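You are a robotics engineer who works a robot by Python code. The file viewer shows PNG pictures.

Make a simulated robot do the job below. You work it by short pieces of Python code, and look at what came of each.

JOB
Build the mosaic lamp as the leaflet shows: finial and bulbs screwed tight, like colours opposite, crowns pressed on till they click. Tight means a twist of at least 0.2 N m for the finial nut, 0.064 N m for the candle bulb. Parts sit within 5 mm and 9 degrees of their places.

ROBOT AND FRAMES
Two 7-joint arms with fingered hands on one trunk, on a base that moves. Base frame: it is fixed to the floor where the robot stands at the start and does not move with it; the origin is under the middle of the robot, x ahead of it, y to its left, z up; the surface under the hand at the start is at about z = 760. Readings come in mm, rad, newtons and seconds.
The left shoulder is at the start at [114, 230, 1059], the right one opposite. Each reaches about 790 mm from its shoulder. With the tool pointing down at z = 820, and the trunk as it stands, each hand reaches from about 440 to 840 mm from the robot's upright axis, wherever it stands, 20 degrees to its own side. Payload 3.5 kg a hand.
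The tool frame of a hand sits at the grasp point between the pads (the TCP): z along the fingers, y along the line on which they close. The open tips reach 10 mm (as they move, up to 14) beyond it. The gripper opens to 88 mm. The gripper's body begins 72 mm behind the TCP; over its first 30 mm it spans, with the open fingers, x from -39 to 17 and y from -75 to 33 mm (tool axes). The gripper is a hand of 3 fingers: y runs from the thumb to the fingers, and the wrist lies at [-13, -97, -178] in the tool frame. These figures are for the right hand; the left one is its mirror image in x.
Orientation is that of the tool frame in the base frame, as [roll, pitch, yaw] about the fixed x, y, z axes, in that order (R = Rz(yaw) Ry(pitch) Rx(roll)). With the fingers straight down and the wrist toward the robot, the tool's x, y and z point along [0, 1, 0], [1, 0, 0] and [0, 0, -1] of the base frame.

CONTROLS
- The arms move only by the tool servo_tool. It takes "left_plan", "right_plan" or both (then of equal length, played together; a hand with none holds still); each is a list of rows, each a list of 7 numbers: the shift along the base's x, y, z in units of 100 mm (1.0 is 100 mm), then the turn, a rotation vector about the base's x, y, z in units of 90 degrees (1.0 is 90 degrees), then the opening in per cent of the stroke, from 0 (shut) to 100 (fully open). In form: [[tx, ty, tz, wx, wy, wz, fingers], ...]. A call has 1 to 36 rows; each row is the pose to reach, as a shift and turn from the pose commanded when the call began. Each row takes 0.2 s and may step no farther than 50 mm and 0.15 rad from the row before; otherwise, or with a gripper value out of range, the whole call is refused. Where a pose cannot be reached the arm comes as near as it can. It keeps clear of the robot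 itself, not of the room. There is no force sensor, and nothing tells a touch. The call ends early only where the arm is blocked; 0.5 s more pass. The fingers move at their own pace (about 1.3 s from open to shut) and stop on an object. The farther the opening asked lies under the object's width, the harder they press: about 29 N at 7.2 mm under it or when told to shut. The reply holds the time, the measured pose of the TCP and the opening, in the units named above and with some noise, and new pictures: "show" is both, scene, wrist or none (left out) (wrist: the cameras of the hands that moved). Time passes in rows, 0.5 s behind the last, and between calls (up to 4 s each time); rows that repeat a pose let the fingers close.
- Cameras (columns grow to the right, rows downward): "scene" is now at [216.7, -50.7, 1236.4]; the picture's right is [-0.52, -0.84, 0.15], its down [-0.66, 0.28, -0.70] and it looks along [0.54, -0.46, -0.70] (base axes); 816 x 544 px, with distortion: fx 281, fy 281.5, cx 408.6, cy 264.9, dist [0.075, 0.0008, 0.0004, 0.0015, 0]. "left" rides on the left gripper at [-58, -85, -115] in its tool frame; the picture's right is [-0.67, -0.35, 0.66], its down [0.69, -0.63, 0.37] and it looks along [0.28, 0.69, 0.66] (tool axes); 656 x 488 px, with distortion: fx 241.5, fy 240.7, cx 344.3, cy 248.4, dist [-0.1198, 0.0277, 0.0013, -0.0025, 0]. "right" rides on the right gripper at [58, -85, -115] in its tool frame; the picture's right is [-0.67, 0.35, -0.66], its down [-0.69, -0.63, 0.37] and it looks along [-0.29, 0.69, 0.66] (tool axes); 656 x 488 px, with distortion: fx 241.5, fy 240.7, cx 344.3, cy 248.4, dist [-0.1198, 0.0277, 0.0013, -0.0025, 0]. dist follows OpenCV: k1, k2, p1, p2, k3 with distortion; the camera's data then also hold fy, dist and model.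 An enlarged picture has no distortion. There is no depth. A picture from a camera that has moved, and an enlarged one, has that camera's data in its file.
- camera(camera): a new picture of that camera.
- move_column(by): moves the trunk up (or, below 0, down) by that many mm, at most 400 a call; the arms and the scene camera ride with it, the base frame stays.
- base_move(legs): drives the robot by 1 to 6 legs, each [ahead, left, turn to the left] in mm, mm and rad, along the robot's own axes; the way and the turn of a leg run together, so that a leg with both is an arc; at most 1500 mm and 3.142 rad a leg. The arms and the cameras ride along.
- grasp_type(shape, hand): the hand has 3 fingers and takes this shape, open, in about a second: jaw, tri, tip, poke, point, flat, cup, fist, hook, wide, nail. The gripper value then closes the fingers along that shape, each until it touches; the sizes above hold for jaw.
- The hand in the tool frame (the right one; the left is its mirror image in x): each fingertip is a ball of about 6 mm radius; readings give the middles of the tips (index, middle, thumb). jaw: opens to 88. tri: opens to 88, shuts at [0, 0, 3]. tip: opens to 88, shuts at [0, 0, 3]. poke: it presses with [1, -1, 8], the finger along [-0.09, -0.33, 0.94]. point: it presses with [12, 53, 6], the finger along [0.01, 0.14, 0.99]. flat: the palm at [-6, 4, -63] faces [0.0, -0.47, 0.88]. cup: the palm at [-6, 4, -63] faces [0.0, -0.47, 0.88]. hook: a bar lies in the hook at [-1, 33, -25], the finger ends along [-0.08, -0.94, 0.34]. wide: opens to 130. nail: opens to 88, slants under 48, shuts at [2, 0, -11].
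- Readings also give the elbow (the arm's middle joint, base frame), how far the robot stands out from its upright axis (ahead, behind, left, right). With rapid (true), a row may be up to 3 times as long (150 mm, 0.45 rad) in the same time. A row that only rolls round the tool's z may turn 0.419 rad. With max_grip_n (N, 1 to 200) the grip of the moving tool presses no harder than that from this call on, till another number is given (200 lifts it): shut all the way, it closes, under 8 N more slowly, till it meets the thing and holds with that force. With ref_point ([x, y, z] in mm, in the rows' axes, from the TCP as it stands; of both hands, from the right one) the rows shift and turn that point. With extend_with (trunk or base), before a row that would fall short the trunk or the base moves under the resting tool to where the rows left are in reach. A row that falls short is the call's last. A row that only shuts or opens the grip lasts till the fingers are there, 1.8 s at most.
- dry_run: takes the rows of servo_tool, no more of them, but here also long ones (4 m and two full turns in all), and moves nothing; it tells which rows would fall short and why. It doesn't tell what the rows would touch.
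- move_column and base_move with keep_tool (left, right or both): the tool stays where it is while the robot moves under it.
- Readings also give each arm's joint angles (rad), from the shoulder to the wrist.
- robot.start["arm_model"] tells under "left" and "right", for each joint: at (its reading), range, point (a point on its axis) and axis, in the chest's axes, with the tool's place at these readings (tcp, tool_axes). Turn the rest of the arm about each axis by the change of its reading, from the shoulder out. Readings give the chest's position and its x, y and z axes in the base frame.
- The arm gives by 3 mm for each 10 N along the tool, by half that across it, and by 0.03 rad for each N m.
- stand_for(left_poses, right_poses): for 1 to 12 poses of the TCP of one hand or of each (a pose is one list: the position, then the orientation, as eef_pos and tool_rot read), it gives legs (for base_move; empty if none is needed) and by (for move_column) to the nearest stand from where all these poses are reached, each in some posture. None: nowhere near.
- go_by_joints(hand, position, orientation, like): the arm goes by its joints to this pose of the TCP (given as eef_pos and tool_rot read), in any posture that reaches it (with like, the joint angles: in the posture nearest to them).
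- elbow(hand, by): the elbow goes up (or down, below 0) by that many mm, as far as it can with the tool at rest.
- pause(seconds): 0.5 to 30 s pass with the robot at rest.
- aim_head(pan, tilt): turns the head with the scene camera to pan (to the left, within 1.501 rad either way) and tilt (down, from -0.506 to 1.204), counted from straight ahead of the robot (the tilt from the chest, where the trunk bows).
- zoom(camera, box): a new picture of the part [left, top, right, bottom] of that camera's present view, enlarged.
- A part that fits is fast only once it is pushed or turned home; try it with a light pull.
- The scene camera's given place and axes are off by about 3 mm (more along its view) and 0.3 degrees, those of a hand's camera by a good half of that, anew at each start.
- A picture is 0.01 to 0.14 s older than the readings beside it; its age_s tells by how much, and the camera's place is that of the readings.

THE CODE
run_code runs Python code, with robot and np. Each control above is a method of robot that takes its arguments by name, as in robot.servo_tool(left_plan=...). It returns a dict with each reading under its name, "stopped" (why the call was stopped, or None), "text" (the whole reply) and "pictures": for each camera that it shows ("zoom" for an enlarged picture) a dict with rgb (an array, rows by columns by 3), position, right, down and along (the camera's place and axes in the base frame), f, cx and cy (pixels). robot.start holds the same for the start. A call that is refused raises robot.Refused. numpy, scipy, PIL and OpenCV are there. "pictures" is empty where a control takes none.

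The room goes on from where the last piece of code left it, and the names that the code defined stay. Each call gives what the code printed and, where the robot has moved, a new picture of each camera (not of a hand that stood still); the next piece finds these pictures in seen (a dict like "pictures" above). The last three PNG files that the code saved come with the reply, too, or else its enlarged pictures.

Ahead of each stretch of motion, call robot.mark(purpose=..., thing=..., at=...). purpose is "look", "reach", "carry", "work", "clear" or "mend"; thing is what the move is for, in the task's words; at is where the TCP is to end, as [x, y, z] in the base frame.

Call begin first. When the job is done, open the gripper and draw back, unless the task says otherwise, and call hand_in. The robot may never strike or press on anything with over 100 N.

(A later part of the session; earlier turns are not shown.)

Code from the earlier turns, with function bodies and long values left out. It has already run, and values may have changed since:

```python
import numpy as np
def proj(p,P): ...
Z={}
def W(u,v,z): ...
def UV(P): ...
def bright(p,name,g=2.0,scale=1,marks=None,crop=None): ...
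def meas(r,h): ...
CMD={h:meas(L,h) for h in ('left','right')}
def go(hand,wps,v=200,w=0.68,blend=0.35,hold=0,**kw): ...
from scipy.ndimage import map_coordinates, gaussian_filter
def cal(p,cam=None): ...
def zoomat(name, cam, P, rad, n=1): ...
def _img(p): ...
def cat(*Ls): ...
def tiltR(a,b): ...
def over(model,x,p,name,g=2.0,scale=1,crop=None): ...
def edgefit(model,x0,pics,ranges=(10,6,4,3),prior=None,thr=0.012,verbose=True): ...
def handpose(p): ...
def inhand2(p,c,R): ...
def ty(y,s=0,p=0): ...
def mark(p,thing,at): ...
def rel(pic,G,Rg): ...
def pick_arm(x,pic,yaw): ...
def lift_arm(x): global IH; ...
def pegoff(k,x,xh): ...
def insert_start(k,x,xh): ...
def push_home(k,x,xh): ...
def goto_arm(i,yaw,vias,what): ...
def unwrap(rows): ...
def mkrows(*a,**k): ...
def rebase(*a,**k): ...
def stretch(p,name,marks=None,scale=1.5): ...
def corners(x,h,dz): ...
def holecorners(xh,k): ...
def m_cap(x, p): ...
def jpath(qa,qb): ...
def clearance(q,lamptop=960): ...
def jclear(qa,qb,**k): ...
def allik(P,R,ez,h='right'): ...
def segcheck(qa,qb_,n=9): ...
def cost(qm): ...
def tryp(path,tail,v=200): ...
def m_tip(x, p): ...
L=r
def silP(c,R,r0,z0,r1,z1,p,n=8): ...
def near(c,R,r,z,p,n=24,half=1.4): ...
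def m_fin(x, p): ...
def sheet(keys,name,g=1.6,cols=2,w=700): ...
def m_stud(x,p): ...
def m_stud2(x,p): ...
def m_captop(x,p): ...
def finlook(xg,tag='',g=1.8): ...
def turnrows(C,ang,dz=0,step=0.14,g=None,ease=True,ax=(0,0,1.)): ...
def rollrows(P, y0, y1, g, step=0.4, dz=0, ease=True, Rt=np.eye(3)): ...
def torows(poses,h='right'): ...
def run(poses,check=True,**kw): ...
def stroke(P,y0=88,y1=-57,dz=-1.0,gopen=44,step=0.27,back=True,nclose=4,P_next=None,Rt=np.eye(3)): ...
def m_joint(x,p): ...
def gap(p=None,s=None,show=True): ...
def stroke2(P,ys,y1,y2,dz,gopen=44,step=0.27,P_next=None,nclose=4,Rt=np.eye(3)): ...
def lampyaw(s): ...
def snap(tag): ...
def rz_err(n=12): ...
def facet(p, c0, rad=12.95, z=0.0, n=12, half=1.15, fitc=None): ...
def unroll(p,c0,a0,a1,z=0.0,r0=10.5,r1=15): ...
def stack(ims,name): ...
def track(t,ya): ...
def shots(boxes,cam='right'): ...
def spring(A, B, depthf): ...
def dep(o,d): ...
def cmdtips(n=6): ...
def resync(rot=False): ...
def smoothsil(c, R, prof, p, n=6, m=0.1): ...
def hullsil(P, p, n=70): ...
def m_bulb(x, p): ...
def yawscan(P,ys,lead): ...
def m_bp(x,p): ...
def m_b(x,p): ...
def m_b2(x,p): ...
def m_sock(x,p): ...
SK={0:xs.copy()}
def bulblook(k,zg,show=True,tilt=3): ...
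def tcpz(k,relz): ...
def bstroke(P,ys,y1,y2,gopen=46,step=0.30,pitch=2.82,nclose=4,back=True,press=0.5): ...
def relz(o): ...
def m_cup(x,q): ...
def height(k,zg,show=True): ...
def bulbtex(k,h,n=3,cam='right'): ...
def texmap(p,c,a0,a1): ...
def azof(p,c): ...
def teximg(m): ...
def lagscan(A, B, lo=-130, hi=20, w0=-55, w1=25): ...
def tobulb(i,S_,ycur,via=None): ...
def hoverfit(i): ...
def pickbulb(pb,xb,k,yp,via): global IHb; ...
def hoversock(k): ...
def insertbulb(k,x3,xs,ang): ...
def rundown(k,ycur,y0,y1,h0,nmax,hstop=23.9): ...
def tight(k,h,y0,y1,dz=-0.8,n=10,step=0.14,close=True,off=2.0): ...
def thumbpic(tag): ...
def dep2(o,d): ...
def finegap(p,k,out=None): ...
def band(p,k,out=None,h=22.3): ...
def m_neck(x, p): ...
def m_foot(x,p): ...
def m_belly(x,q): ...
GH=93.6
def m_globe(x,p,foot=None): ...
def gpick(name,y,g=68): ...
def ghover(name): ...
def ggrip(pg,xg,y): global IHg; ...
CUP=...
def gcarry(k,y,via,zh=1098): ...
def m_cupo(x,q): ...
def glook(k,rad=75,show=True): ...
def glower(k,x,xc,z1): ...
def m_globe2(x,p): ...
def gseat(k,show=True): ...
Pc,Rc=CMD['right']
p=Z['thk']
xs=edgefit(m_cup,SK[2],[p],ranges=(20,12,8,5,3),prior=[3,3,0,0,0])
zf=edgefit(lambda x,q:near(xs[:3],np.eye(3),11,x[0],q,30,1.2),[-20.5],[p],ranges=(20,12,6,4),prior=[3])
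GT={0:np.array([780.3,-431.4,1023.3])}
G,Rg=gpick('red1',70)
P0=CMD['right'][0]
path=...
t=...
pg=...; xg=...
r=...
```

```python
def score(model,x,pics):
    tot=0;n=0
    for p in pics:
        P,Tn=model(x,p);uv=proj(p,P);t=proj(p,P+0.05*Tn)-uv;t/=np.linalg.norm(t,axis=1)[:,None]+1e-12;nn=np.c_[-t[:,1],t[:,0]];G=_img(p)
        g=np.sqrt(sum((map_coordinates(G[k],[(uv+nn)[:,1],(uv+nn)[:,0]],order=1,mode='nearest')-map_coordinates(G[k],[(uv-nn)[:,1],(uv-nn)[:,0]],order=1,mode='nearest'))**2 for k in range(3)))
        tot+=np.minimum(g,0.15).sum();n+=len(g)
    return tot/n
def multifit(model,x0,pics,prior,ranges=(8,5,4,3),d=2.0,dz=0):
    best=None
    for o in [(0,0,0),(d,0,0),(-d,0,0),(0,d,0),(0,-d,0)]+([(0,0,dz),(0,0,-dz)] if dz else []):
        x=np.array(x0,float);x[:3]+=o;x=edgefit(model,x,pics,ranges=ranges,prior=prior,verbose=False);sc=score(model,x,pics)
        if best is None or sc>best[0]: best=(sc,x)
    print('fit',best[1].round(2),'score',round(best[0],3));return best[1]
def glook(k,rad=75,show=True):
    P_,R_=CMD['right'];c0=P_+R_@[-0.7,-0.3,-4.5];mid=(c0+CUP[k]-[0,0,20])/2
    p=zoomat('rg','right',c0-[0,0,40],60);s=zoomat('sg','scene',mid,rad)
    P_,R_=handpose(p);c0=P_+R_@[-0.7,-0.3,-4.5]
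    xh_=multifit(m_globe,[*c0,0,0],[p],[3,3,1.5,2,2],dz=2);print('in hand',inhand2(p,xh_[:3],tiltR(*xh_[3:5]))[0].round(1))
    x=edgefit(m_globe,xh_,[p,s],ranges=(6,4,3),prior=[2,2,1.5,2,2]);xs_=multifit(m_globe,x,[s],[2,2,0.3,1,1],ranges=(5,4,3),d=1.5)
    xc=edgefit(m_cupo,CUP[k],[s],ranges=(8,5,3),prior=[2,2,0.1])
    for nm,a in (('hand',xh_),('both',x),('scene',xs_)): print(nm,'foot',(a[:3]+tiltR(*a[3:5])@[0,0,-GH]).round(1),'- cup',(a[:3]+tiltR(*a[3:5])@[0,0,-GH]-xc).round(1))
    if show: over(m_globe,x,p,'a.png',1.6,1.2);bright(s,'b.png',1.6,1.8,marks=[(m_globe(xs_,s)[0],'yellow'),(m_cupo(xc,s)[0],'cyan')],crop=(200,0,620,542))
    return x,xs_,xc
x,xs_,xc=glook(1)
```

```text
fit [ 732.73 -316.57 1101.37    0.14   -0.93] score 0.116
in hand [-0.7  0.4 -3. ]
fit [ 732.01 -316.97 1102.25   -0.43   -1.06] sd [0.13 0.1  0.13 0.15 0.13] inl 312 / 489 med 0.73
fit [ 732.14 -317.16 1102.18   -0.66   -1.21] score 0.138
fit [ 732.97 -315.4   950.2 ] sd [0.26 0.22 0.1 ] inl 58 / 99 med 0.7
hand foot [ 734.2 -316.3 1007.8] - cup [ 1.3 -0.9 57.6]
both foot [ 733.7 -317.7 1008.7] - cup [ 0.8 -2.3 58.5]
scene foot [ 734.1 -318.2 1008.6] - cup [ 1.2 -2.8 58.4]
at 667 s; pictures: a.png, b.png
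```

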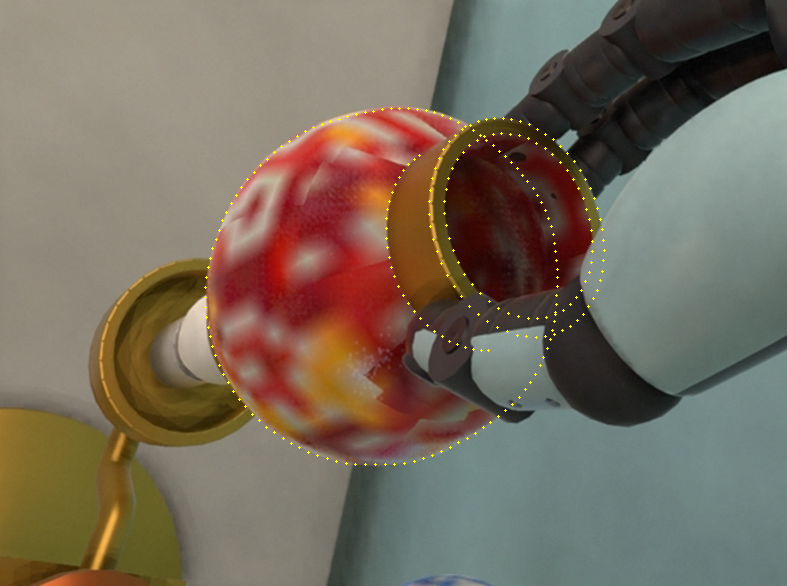

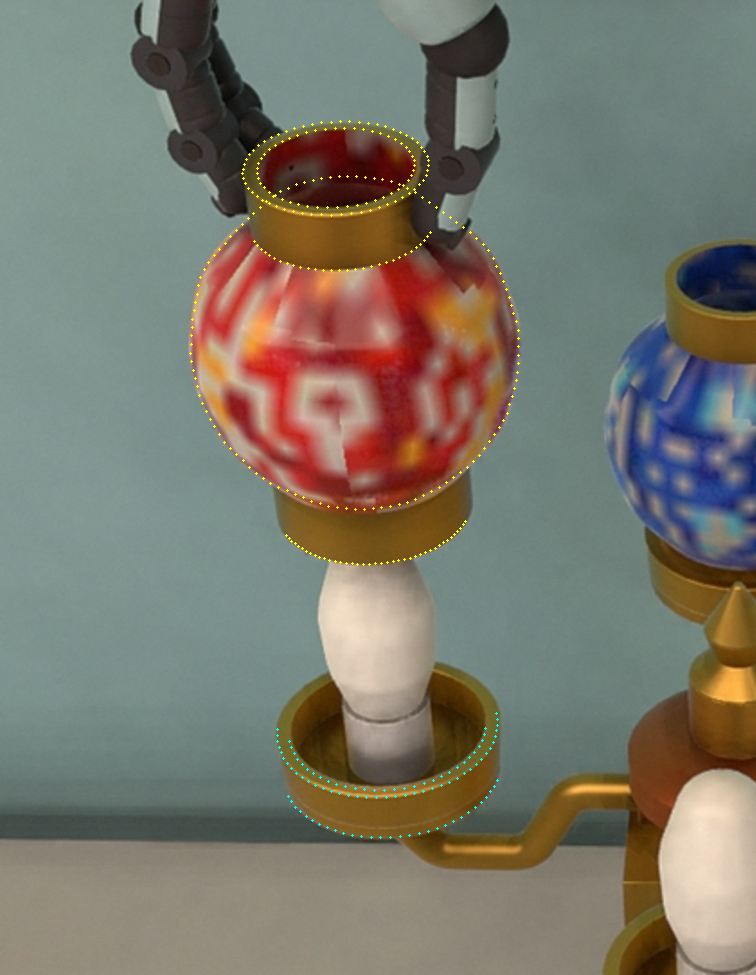

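```python
def gfinish(k,x,xc):
    r=glower(k,x,(xc+CUP[k])/2,945.5)
    if not r: return None
    x,xs_,xc=glook(k,55,False);R3=tiltR(*x[3:5]);foot=x[:3]+R3@[0,0,-GH]
    fs=xs_[:3]+tiltR(*xs_[3:5])@[0,0,-GH];d=(xc-(foot+fs)/2)[:2]
    if np.linalg.norm(d)>3.5 or np.abs(x[3:]).max()>2.5: print('off');return None
    Pc,Rc=CMD['right'];P1=Pc+[d[0],d[1],-0.5];P2=P1+[0,0,(xc[2]-20.2-2.5)-(foot[2]-0.5)]
    r=go('right',[(P1,None,None,10),(P2,None,None,25)],blend=0.2);x=gseat(k)
    if abs(x[2]-1023.5)>2: print('not seated');return None
    mark('clear','globe',P2+[0,0,40]);Pc,Rc=CMD['right'];r=run([(Pc+[0,0,1],Rc,64),(Pc+[0,0,2],Rc,64)]);resync();x=gseat(k);GT[k]=x[:3].copy();return r
r=gfinish(1,x,xc)
```

```text
right t 669.0 at [ 733.8 -315.6 1034.6] err [ 0.9  0.9 -0.2] rot err [ 0.002 -0.004 -0.001] grip 31.9 q [0.806, 0.812, 0.117, 1.18, 1.546, -1.819, 0.091] elb [417.1, -449.4, 1099.0]
["right joints allow a turn about the tool's z of: [2.443, -0.698]"]
fit [ 732.23 -316.23 1037.18    0.24    0.46] score 0.117
in hand [-0.6  0.4 -3. ]
fit [ 731.45 -316.62 1038.39    0.21    0.03] sd [0.14 0.1  0.15 0.15 0.14] inl 209 / 488 med 1.22
fit [ 733.66 -315.75 1038.39    0.04    0.48] score 0.139
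fit [ 733.78 -315.75  950.2 ] sd [0.31 0.21 0.1 ] inl 56 / 95 med 0.88
hand foot [ 731.5 -315.8  943.6] - cup [-2.3 -0.1 -6.6]
both foot [ 731.4 -316.3  944.8] - cup [-2.4 -0.5 -5.4]
scene foot [ 732.9 -315.7  944.8] - cup [-0.9  0.1 -5.4]
right t 670.6 at [ 732.7 -313.2 1026. ] err [-1.8  3.   8.4] rot err [ 0.012 -0.012  0.001] grip 34.2 q [0.796, 0.798, 0.119, 1.159, 1.524, -1.777, 0.047] elb [414.7, -446.1, 1098.2]
["right joints allow a turn about the tool's z of: [2.443, -0.698]"]
fit [ 730.3  -314.4  1031.08   -2.38   -0.34] sd [0.16 0.1  0.17 0.18 0.18] inl 180 / 405 med 1.17
both foot - socket top [ -2.3  -2.8 -12.8] tilt [-2.4 -0.3]
scene foot - socket top [  1.4  -0.8 -12.2] tilt [-1.4 -2.5]
cup [ 733.2 -315.4  950.4] in hand [ 1.  -1.5 -5.6]
not seated
at 671 s; pictures: scene, right, b.png
```

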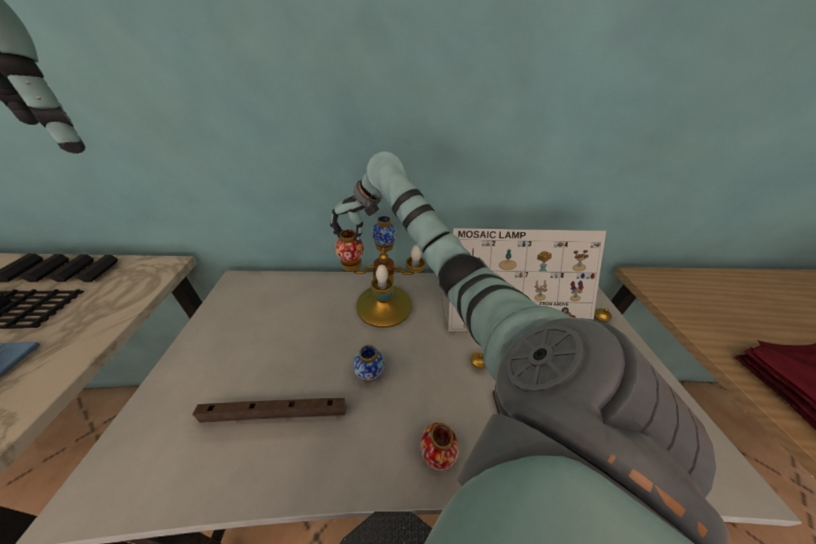

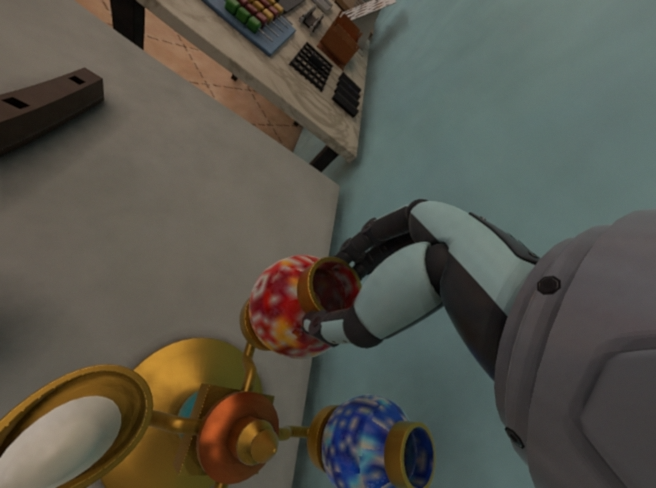

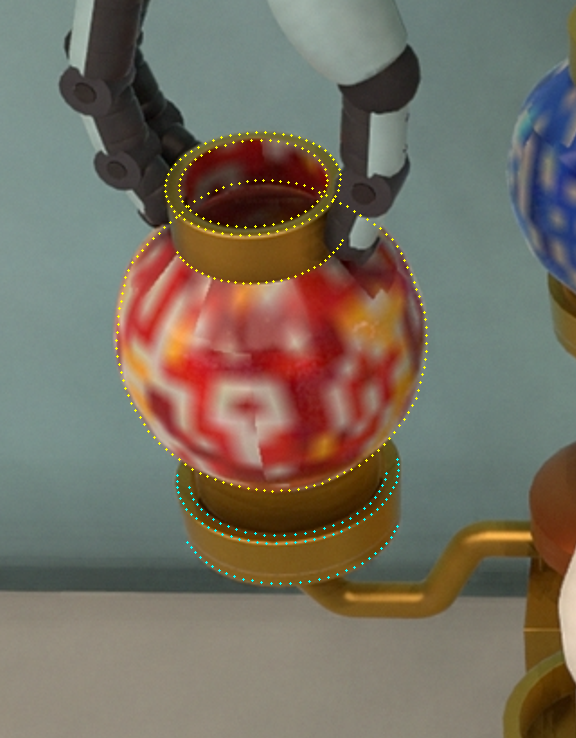

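```python
Pold,Rold=CMD['right'];resync();Pc,Rc=CMD['right']
mark('mend','globe',np.array([732.5,-316.3,1034]))
r=go('right',[(np.array([732.7,-316.3,1034.0]),Rold,None,30)],blend=0.2);resync()
x,xs_,xc=glook(1,50)
```

```text
resync by [-0.05  0.21  0.68] res 0.57
right t 671.8 at [ 733.5 -315.5 1033.5] err [ 0.8  0.8 -0.5] rot err [ 0.004 -0.006 -0.   ] grip 32.4 q [0.805, 0.813, 0.113, 1.178, 1.546, -1.812, 0.086] elb [417.3, -452.7, 1101.7]
["right joints allow a turn about the tool's z of: [2.443, -0.698]"]
resync by [-0.02 -0.61 -0.8 ] res 0.51
fit [ 733.65 -316.23 1037.01    0.48   -0.53] score 0.116
in hand [-0.7  0.2 -3.5]
fit [ 733.16 -316.48 1037.79    0.35   -0.75] sd [0.13 0.09 0.13 0.14 0.13] inl 322 / 503 med 0.67
fit [ 733.59 -316.42 1037.73    0.27   -0.53] score 0.139
fit [ 734.02 -315.89  950.2 ] sd [0.3  0.21 0.1 ] inl 59 / 98 med 0.8
hand foot [ 734.5 -315.4  943.4] - cup [ 0.5  0.5 -6.8]
both foot [ 734.4 -315.9  944.2] - cup [ 0.4 -0.  -6. ]
scene foot [ 734.5 -316.   944.1] - cup [ 0.4 -0.1 -6.1]
at 672 s; pictures: scene, right, a.png, b.png
```

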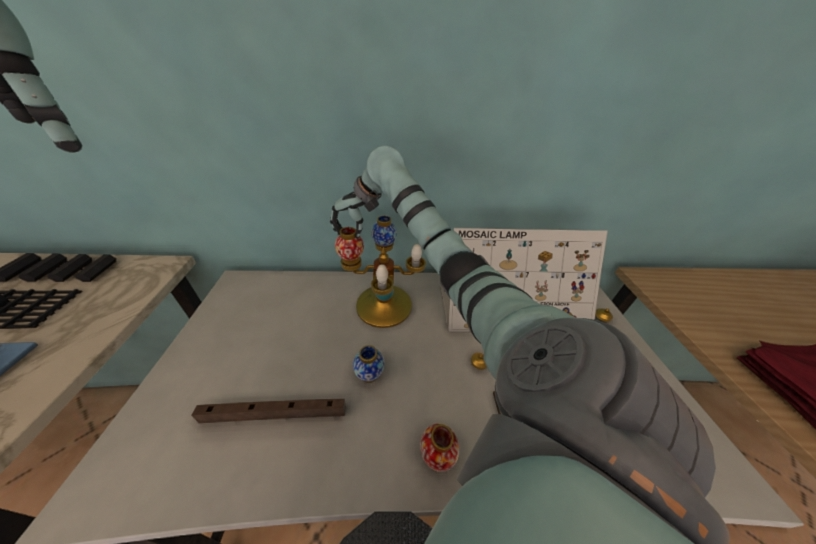

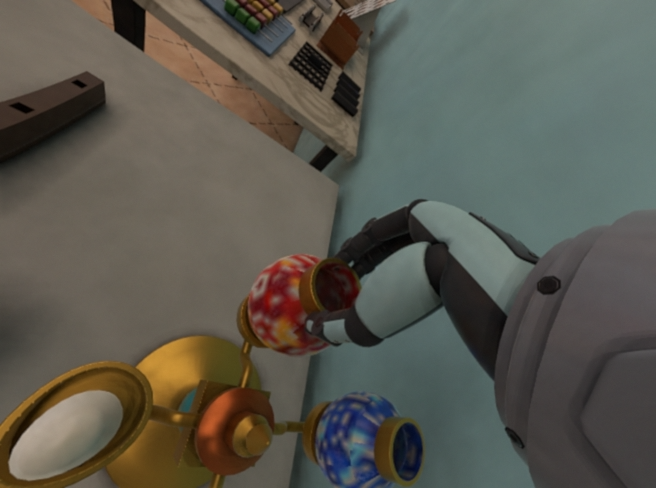

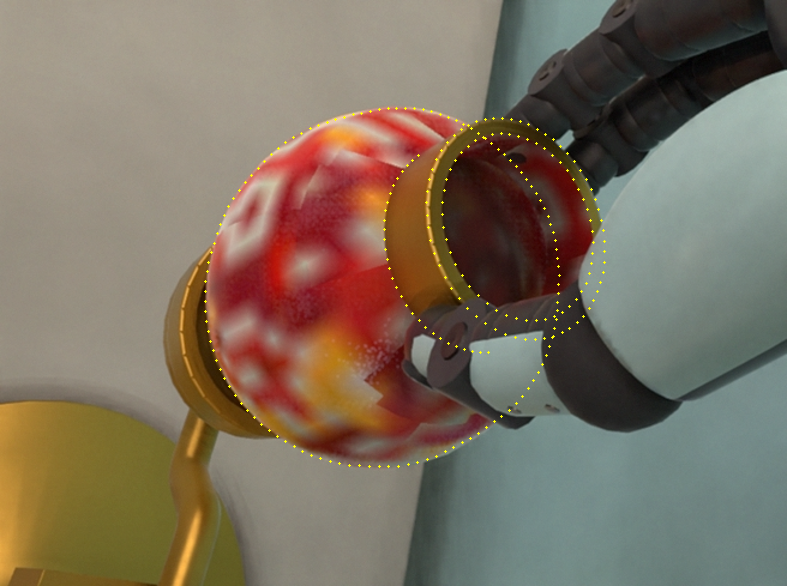

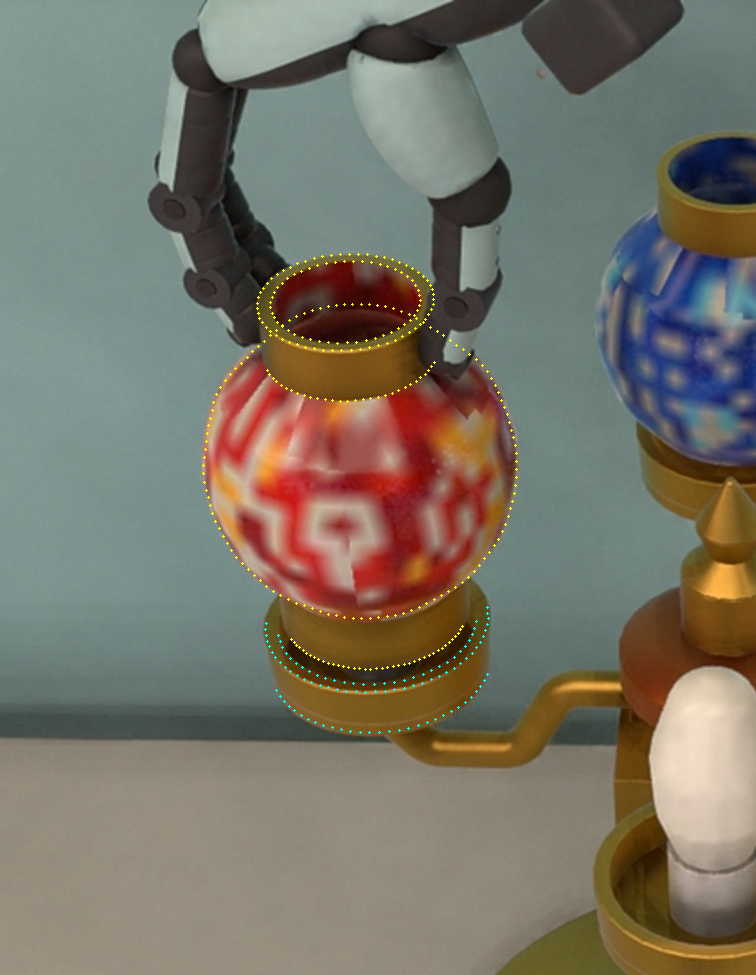

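```python
def m_cuph(x,q):
    c=np.array(x[:3]);I=np.eye(3);return cat(near(c,I,27.8,-9.28,q,30,1.0),near(c,I,27.8,-22.5,q,30,1.2),near(c,I,24.85,-9.28,q,20,0.6))
def grel(k,x,xs_,xc):
    p=Z['rg'];xh_=multifit(m_globe,x,[p],[3,3,0.3,1,1],d=1.0);ch=multifit(m_cuph,xc,[p],[3,3,0.1],d=1.5)
    dh=(xh_[:3]+tiltR(*xh_[3:5])@[0,0,-GH]-ch)[:2];ds=(xs_[:3]+tiltR(*xs_[3:5])@[0,0,-GH]-xc)[:2];print('hand',dh.round(2),'scene',ds.round(2))
    bright(p,'a.png',1.7,1.6,marks=[(m_cuph(ch,p)[0],'cyan'),(m_globe(xh_,p)[0],'yellow')],crop=(100,80,520,420));return dh,ds
dh,ds=grel(1,x,xs_,xc)
```

```text
fit [ 733.09 -316.59 1037.69    0.56   -0.85] score 0.114
fit [ 734.23 -315.73  950.2 ] score 0.146
hand [0.25 0.05] scene [ 0.44 -0.1 ]
at 672 s; pictures: a.png
```

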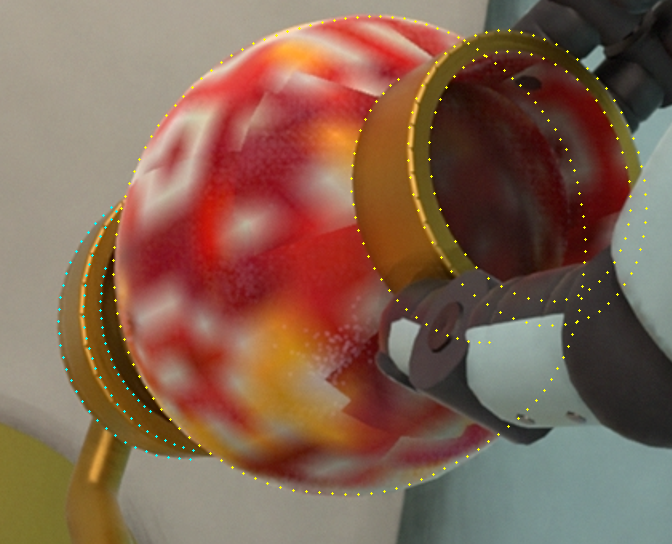

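```python
def gdown(k,d,zfoot):
    Pc,Rc=CMD['right'];e0=meas(L,'right')[0][2]-Pc[2];P1=Pc+[d[0],d[1],-0.5];P2=Pc+[d[0],d[1],(CUP[k][2]-9.3-4.5)-zfoot]
    r=go('right',[(P1,None,None,10),(P2,None,None,20)],blend=0.15);e=meas(r,'right')[0][2]-P2[2]
    if e-e0>2.2: print('resistance');gseat(k);return None
    r=go('right',[(P2-[0,0,8.8],None,None,22)],blend=0.15);x=gseat(k)
    if abs(x[2]-1023.7)>2: print('not seated');return None
    mark('clear','globe',P2+[0,0,30]);Pc,Rc=CMD['right'];r=run([(Pc+[0,0,1],Rc,64),(Pc+[0,0,2],Rc,64)]);resync();x=gseat(k);GT[k]=x[:3].copy();return r
mark('carry','globe',CMD['right'][0]-[0,0,15]);r=gdown(1,[-0.8,0.1],944.1)
```

```text
right t 672.8 at [ 731.  -315.8 1025. ] err [-0.9  1.  -0.5] rot err [ 0.005 -0.004 -0.   ] grip 32.3 q [0.787, 0.806, 0.115, 1.183, 1.538, -1.796, 0.075] elb [415.1, -452.8, 1096.1]
["right joints allow a turn about the tool's z of: [2.443, -0.698]"]
right t 673.9 at [ 729.9 -315.7 1019.1] err [-2.   1.1  2.4] rot err [ 0.004 -0.007 -0.   ] grip 32.4 q [0.775, 0.799, 0.117, 1.18, 1.525, -1.775, 0.058] elb [410.9, -451.0, 1092.1]
["right joints allow a turn about the tool's z of: [2.443, -0.698]"]
fit [ 731.62 -316.1  1023.03    0.      0.21] sd [0.15 0.09 0.15 0.15 0.15] inl 255 / 469 med 0.87
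both foot - socket top [ -1.9  -0.7 -20.5] tilt [0.  0.2]
scene foot - socket top [ -1.9  -0.4 -20.4] tilt [0.1 0.3]
cup [ 733.1 -315.4  949.9] in hand [-1.   1.3 -3.1]
right t 675.7 at [ 730.1 -316.1 1019.9] err [-1.8  0.7  1.2] rot err [ 0.002 -0.003 -0.002] grip 56.7 q [0.777, 0.801, 0.115, 1.183, 1.529, -1.78, 0.063] elb [413.9, -453.4, 1093.6]
["right joints allow a turn about the tool's z of: [2.443, -0.698]"]
resync by [0.01 0.4  0.31] res 0.5
fit [ 732.51 -317.1  1022.32   -0.36    0.66] sd [0.15 0.09 0.15 0.15 0.15] inl 212 / 471 med 1.15
both foot - socket top [ -1.7  -2.3 -21.4] tilt [-0.4  0.7]
scene foot - socket top [ -1.7  -0.5 -20.5] tilt [0.3 0.7]
cup [ 733.2 -315.4  950.1] in hand [-1.8  1.5 -3.2]
at 676 s; pictures: scene, right, b.png
```

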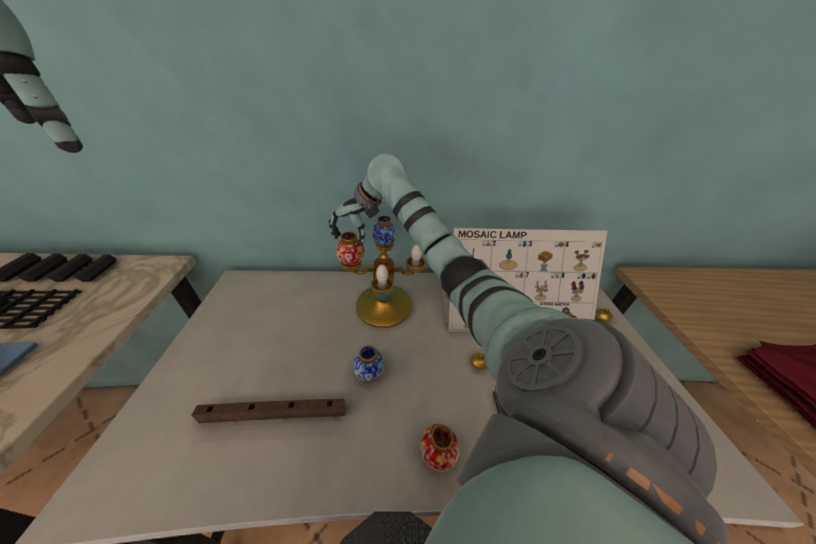

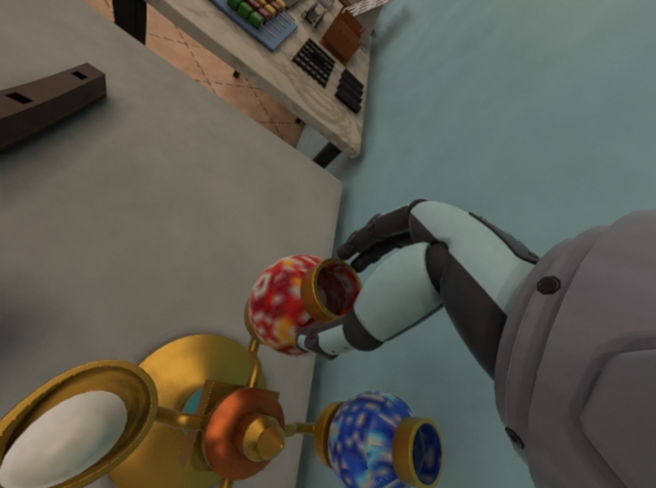

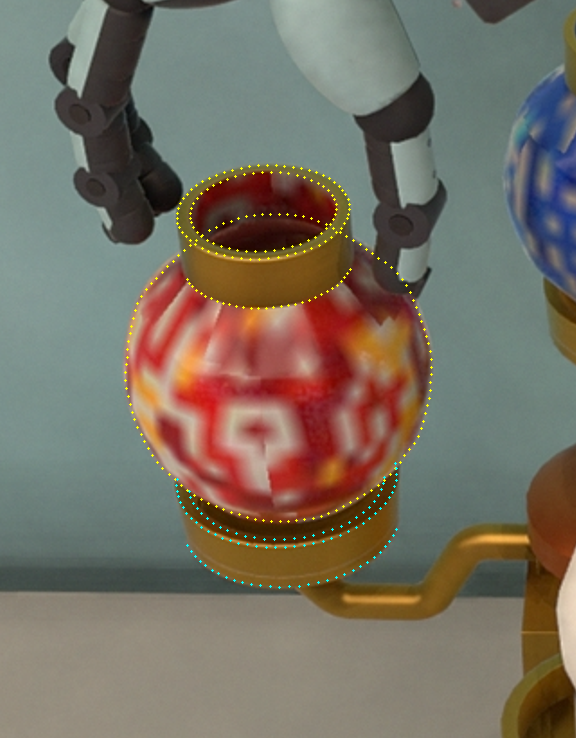

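```python
s=cal(robot.camera(camera='scene')['pictures']['scene'],'scene');bright(s,'a.png',1.5,1.6)
print(CMD['right'][0],UV(CMD['right'][0]))
G,Rg=gpick('red2',110)
Pc,Rc=CMD['right']
for y in (105,110,120):
    G,Rg=gpick('red2',y)
    path=[(Pc+[0,0,40],None,68,120),(W(690,-70,1075),ty(80),68),(W(560,-180,1000),ty((y+80)/2+8),68),(W(440,-215,930),Rg,68),(G+[0,0,42],Rg,68)]
    print(y,tryp(path,[(G,Rg)]))
```

```text
[ 731.88579499 -316.41324474 1019.01858871] [ 797.21280495  -15.03003608 1019.01858871]
105 (17, 18, 'right hand would fall short: row 17 (row 17: joint 1, 4 at its end (1 is at the shoulder); short by 13.0 mm and 0.0 rad; another p')
110 (17, 18, 'right hand would fall short: row 17 (row 17: joint 4 at its end (1 is at the shoulder); short by 6.0 mm and 0.0 rad; another postu')
120 (17, 18, 'every row is in reach')
at 676 s; pictures: scene, a.png
```

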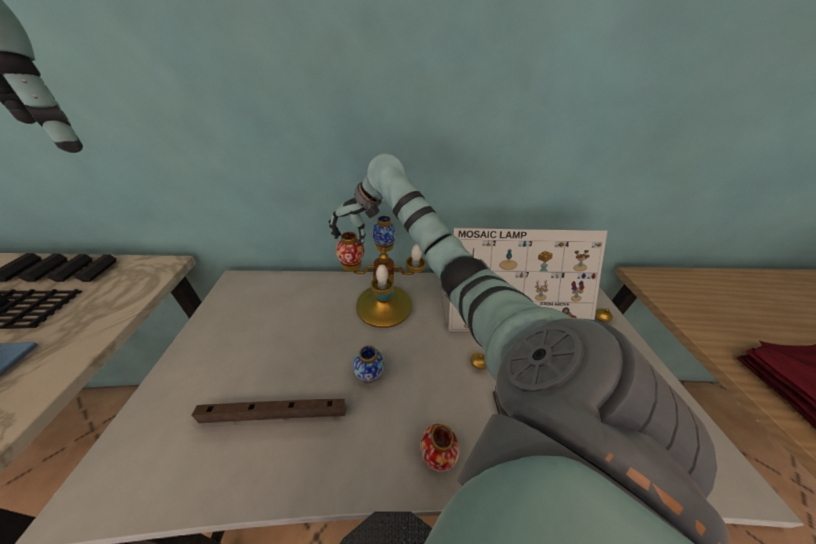

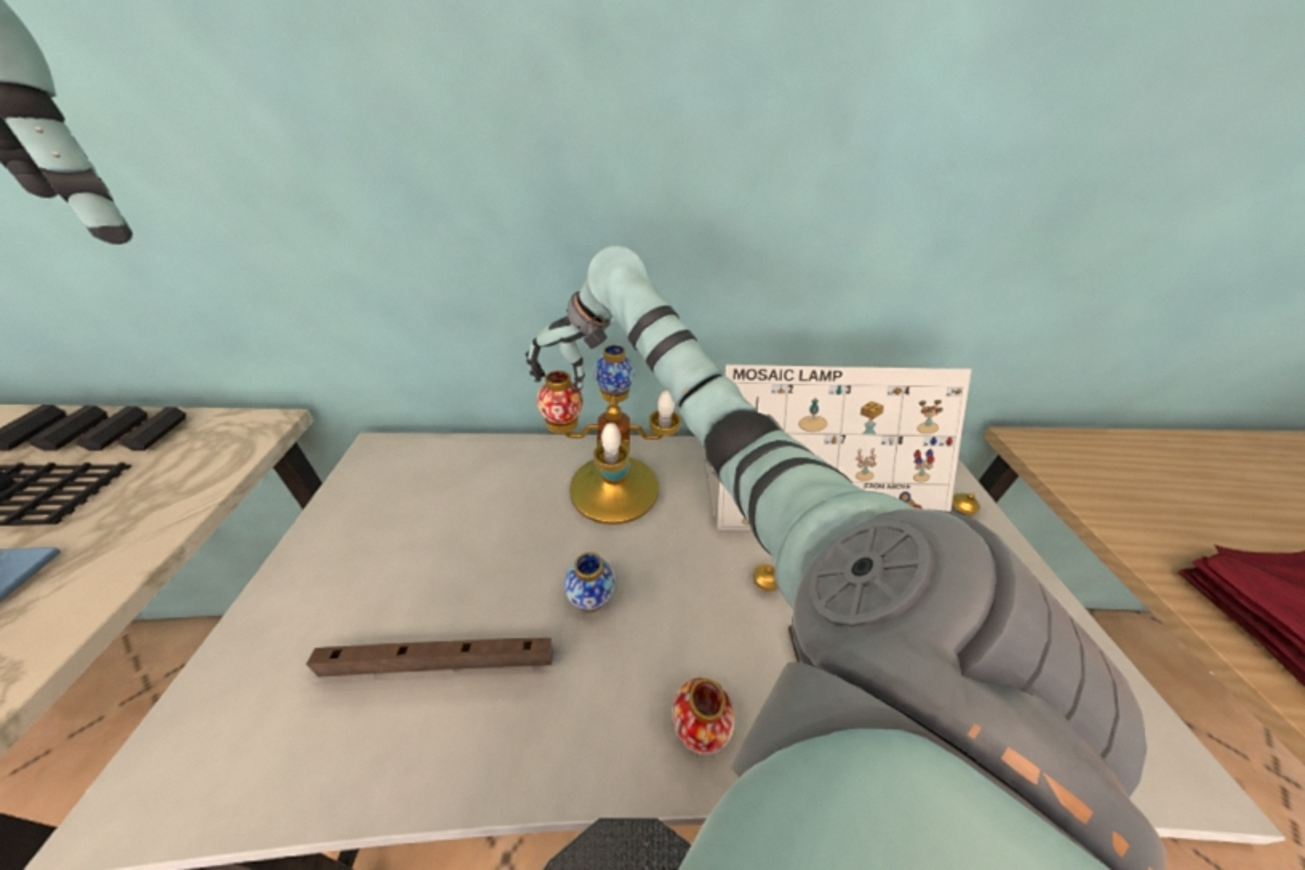

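```python
y=122;G,Rg=gpick('red2',y);Pc,Rc=CMD['right']
path=[(Pc+[0,0,40],None,68,120),(W(690,-70,1070),ty(82),68),(W(560,-180,1000),ty(108),68),(W(440,-215,930),Rg,68),(G+[0,0,42],Rg,68)]
t=tryp(path,[(G,Rg)]);print(t)
if 'every row' in t[2]:
    mark('reach','red globe',G);r=go('right',path,v=200,blend=0.5)
    pg,xg=ghover('red2')
```

```text
(17, 18, 'every row is in reach')
right t 679.7 at [ 276.3 -355.7  891.1] err [-0.3 -0.5  1. ] rot err [ 0.004 -0.002  0.002] grip 59.9 q [-0.531, 0.344, 0.414, 2.494, 2.068, -2.253, -0.382] elb [42.1, -522.5, 980.0]
["right joints allow a turn about the tool's z of: [0.0, -2.443]"]
fit [ 278.45 -354.77  854.26    0.      0.     20.3    17.2    14.1 ] sd [0.11 0.22 0.38] inl 123 / 136 med 0.26
at 680 s; pictures: scene, right, a.png
```

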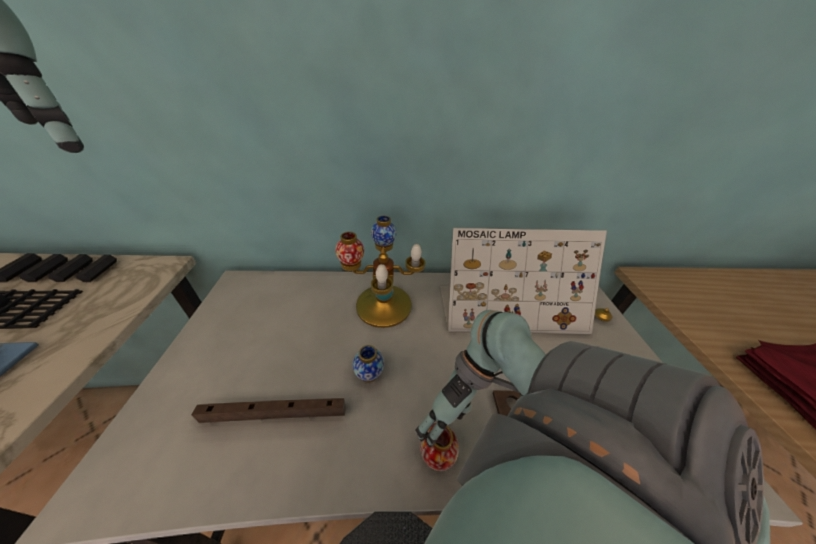

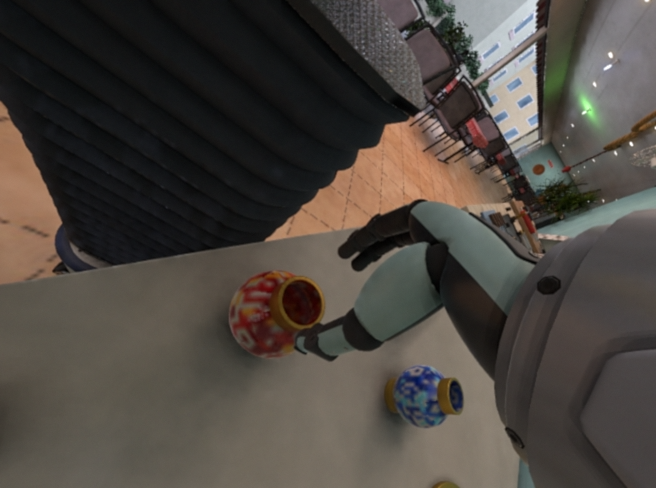

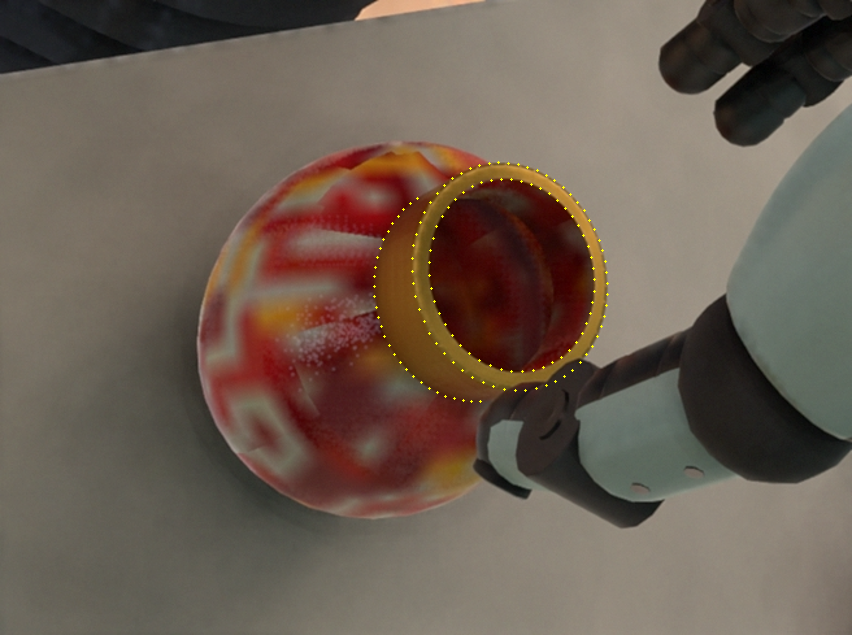

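```python
r=ggrip(pg,xg,122)
```

```text
right t 681.5 at [ 275.4 -353.3  845.5] err [-0.9  0.8 -1.2] rot err [-0.001  0.003  0.003] grip 53.4 q [-0.538, 0.216, 0.365, 2.388, 1.913, -2.25, -0.555] elb [26.0, -489.9, 968.3]
["right joints allow a turn about the tool's z of: [0.524, -3.142]"]
right t 683.2 at [ 275.7 -353.3  845.7] err [-0.6  0.8 -1. ] rot err [0.002 0.003 0.003] grip 30.6 q [-0.536, 0.218, 0.365, 2.386, 1.915, -2.25, -0.555] elb [26.0, -489.9, 968.3]
["right joints allow a turn about the tool's z of: [0.524, -3.142]"]
[[5.0, 21.0, 3.6], [-9.7, 20.3, 2.5], [0.4, -25.0, 3.0]]
fit [ 278.72 -355.49  852.15    0.05    0.2 ] sd [0.09 0.18 0.21 0.16 0.14] inl 143 / 215 med 0.52
in hand [-3.4 -1.5 -5.7]
at 683 s; pictures: scene, right, a.png
```

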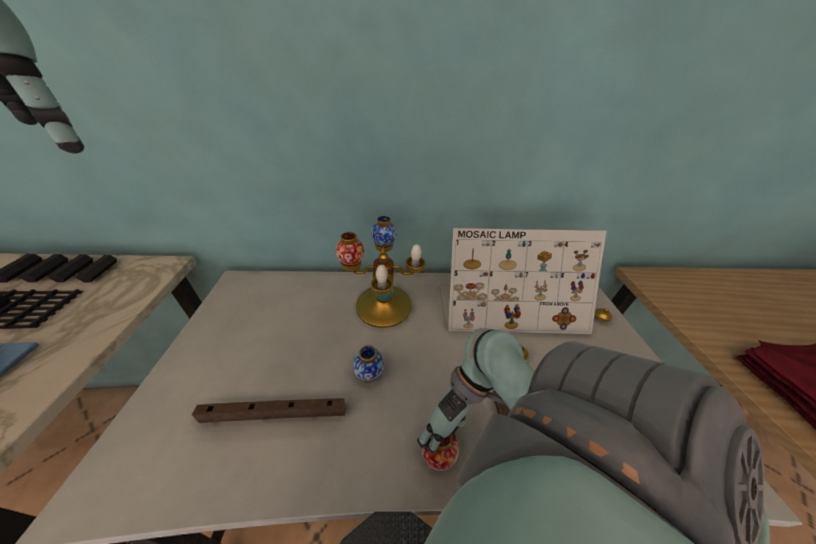

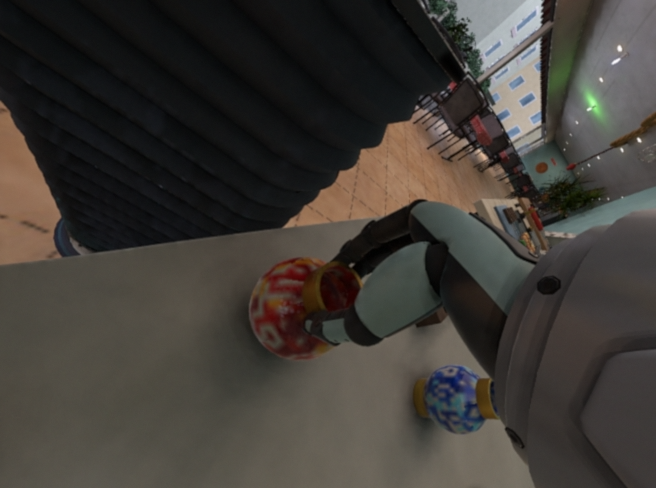

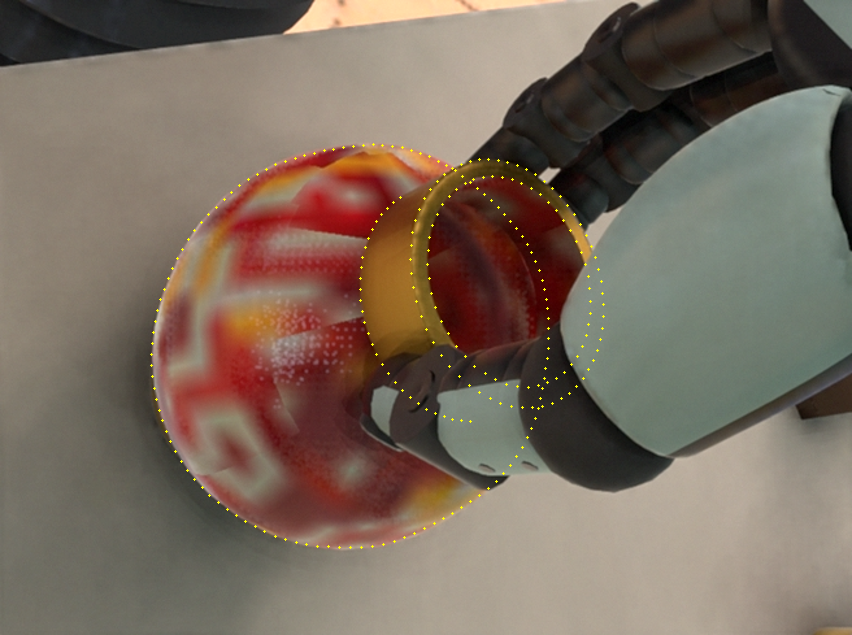

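```python
r=gcarry(3,70,[(W(450,-215,945),ty(116),None),(W(620,-200,1050),ty(90),None)],zh=1100)
if r: x,xs_,xc=glook(3)
```

```text
(16, 17, 'every row is in reach')
right t 687.0 at [ 661.8 -476.6 1101.4] err [1.  0.4 1.4] rot err [0.004 0.003 0.005] grip 30.6 q [0.461, 1.189, 0.349, 1.347, 2.023, -1.979, 0.098] elb [352.6, -570.3, 1137.1]
["right joints allow a turn about the tool's z of: [2.094, -1.047]"]
[[4.4, 20.3, 4.6], [-9.7, 20.3, 2.5], [-0.5, -24.9, 2.3]]
fit [ 666.   -477.3  1104.18   -2.76    1.25] score 0.095
in hand [-3.   2.7 -2.3]
fit [ 665.33 -477.63 1105.45   -3.45    1.39] sd [0.15 0.1  0.13 0.16 0.17] inl 218 / 465 med 1.1
fit [ 665.21 -480.2  1105.5    -0.78    0.64] score 0.144
fit [ 661.43 -480.27  950.3 ] sd [0.25 0.23 0.1 ] inl 60 / 100 med 0.73
hand foot [ 664.  -481.8 1010.7] - cup [ 2.5 -1.5 60.4]
both foot [ 663.1 -483.3 1012. ] - cup [ 1.6 -3.  61.7]
scene foot [ 664.2 -481.5 1011.9] - cup [ 2.7 -1.2 61.6]
at 687 s; pictures: scene, right, a.png, b.png
```

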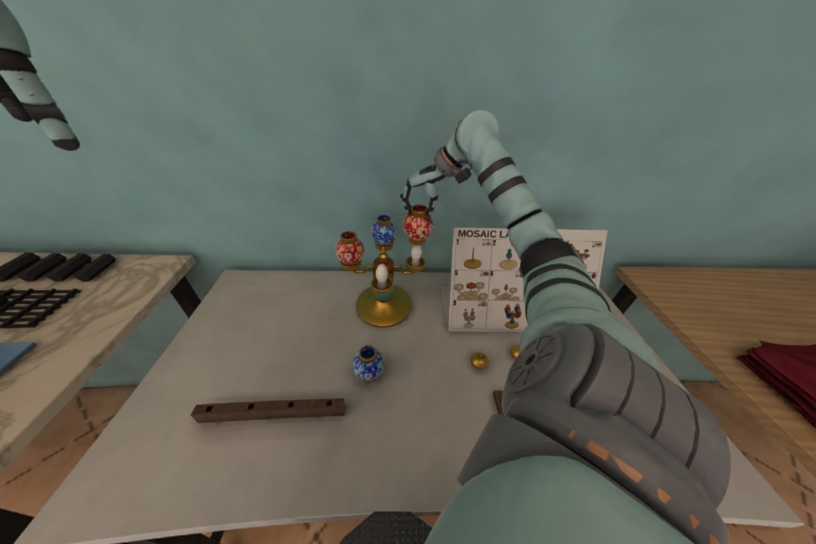

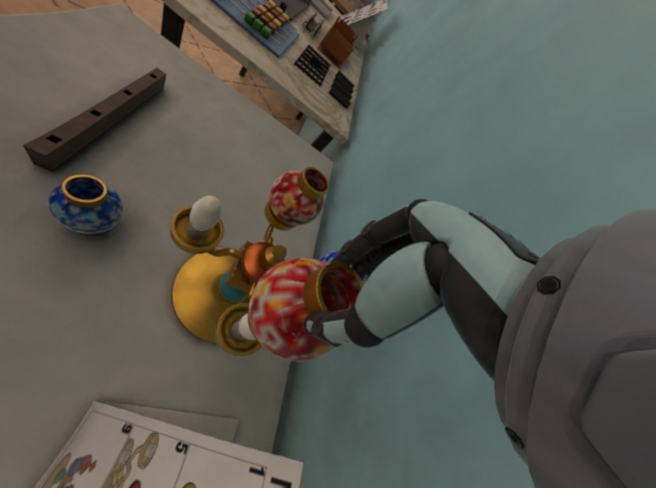

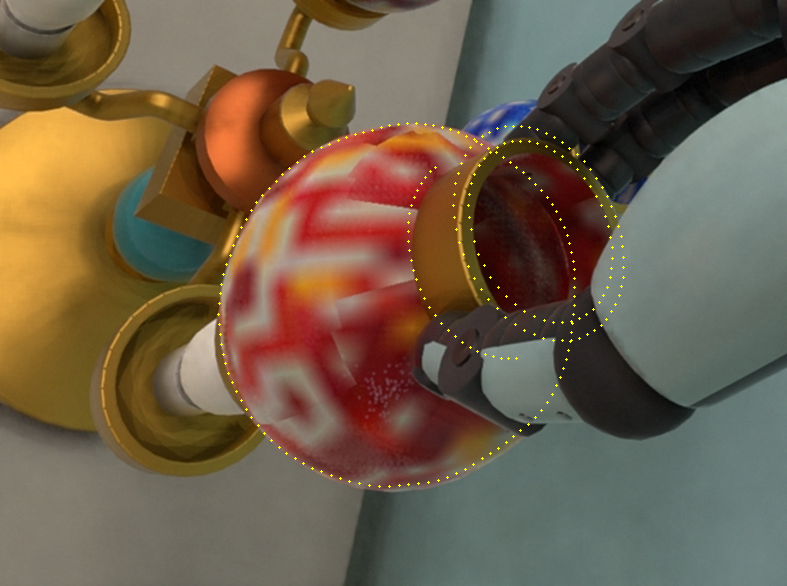

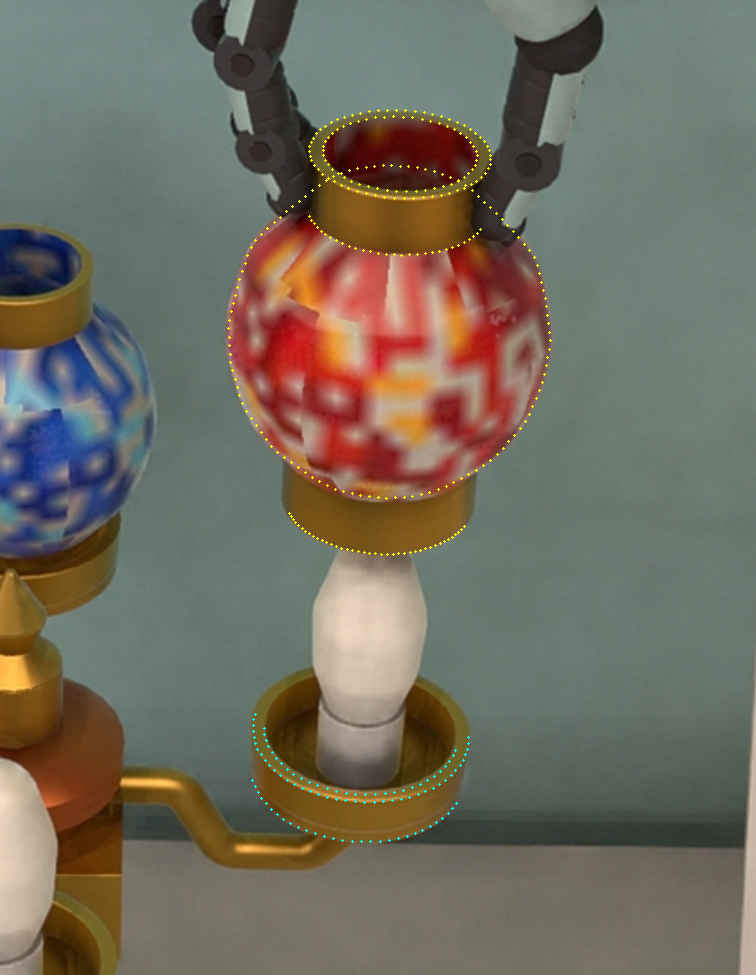

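```python
def glook(k,rad=75,show=True):
    P_,R_=CMD['right'];ih=np.array(IHg[0]);c0=P_+R_@ih;mid=(c0+CUP[k]-[0,0,20])/2
    p=zoomat('rg','right',c0-[0,0,40],60);s=zoomat('sg','scene',mid,rad)
    P_,R_=handpose(p);c0=P_+R_@ih
    xh_=multifit(m_globe,[*c0,0,0],[p],[2,2,1.5,1.5,1.5],ranges=(5,4,3),d=1.2,dz=1.2);print('in hand',inhand2(p,xh_[:3],tiltR(*xh_[3:5]))[0].round(1))
    x=multifit(m_globe,xh_,[p,s],[2,2,1.5,2,2],ranges=(6,4,3),d=1.0);xs_=multifit(m_globe,x,[s],[2,2,0.3,1,1],ranges=(5,4,3),d=1.5)
    xc=edgefit(m_cupo,CUP[k],[s],ranges=(8,5,3),prior=[2,2,0.1])
    for nm,a in (('hand',xh_),('both',x),('scene',xs_)): print(nm,'foot',(a[:3]+tiltR(*a[3:5])@[0,0,-GH]).round(1),'- cup',(a[:3]+tiltR(*a[3:5])@[0,0,-GH]-xc).round(1))
    if show: over(m_globe,x,p,'a.png',1.6,1.2);bright(s,'b.png',1.6,1.8,marks=[(m_globe(xs_,s)[0],'yellow'),(m_cupo(xc,s)[0],'cyan')],crop=(200,0,620,542))
    return x,xs_,xc
x,xs_,xc=glook(3)
```

```text
fit [ 664.49 -481.06 1106.88    0.57    0.96] score 0.108
in hand [-4.4 -1.1 -5. ]
fit [ 665.32 -480.43 1105.71   -0.06    1.27] score 0.127
fit [ 665.07 -480.25 1105.67   -0.48    0.69] score 0.144
fit [ 661.59 -480.37  950.3 ] sd [0.26 0.23 0.1 ] inl 59 / 100 med 0.8
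hand foot [ 662.9 -480.1 1013.3] - cup [ 1.3  0.2 63. ]
both foot [ 663.2 -480.5 1012.1] - cup [ 1.7 -0.2 61.8]
scene foot [ 663.9 -481.  1012.1] - cup [ 2.4 -0.7 61.8]
at 687 s; pictures: a.png, b.png
```

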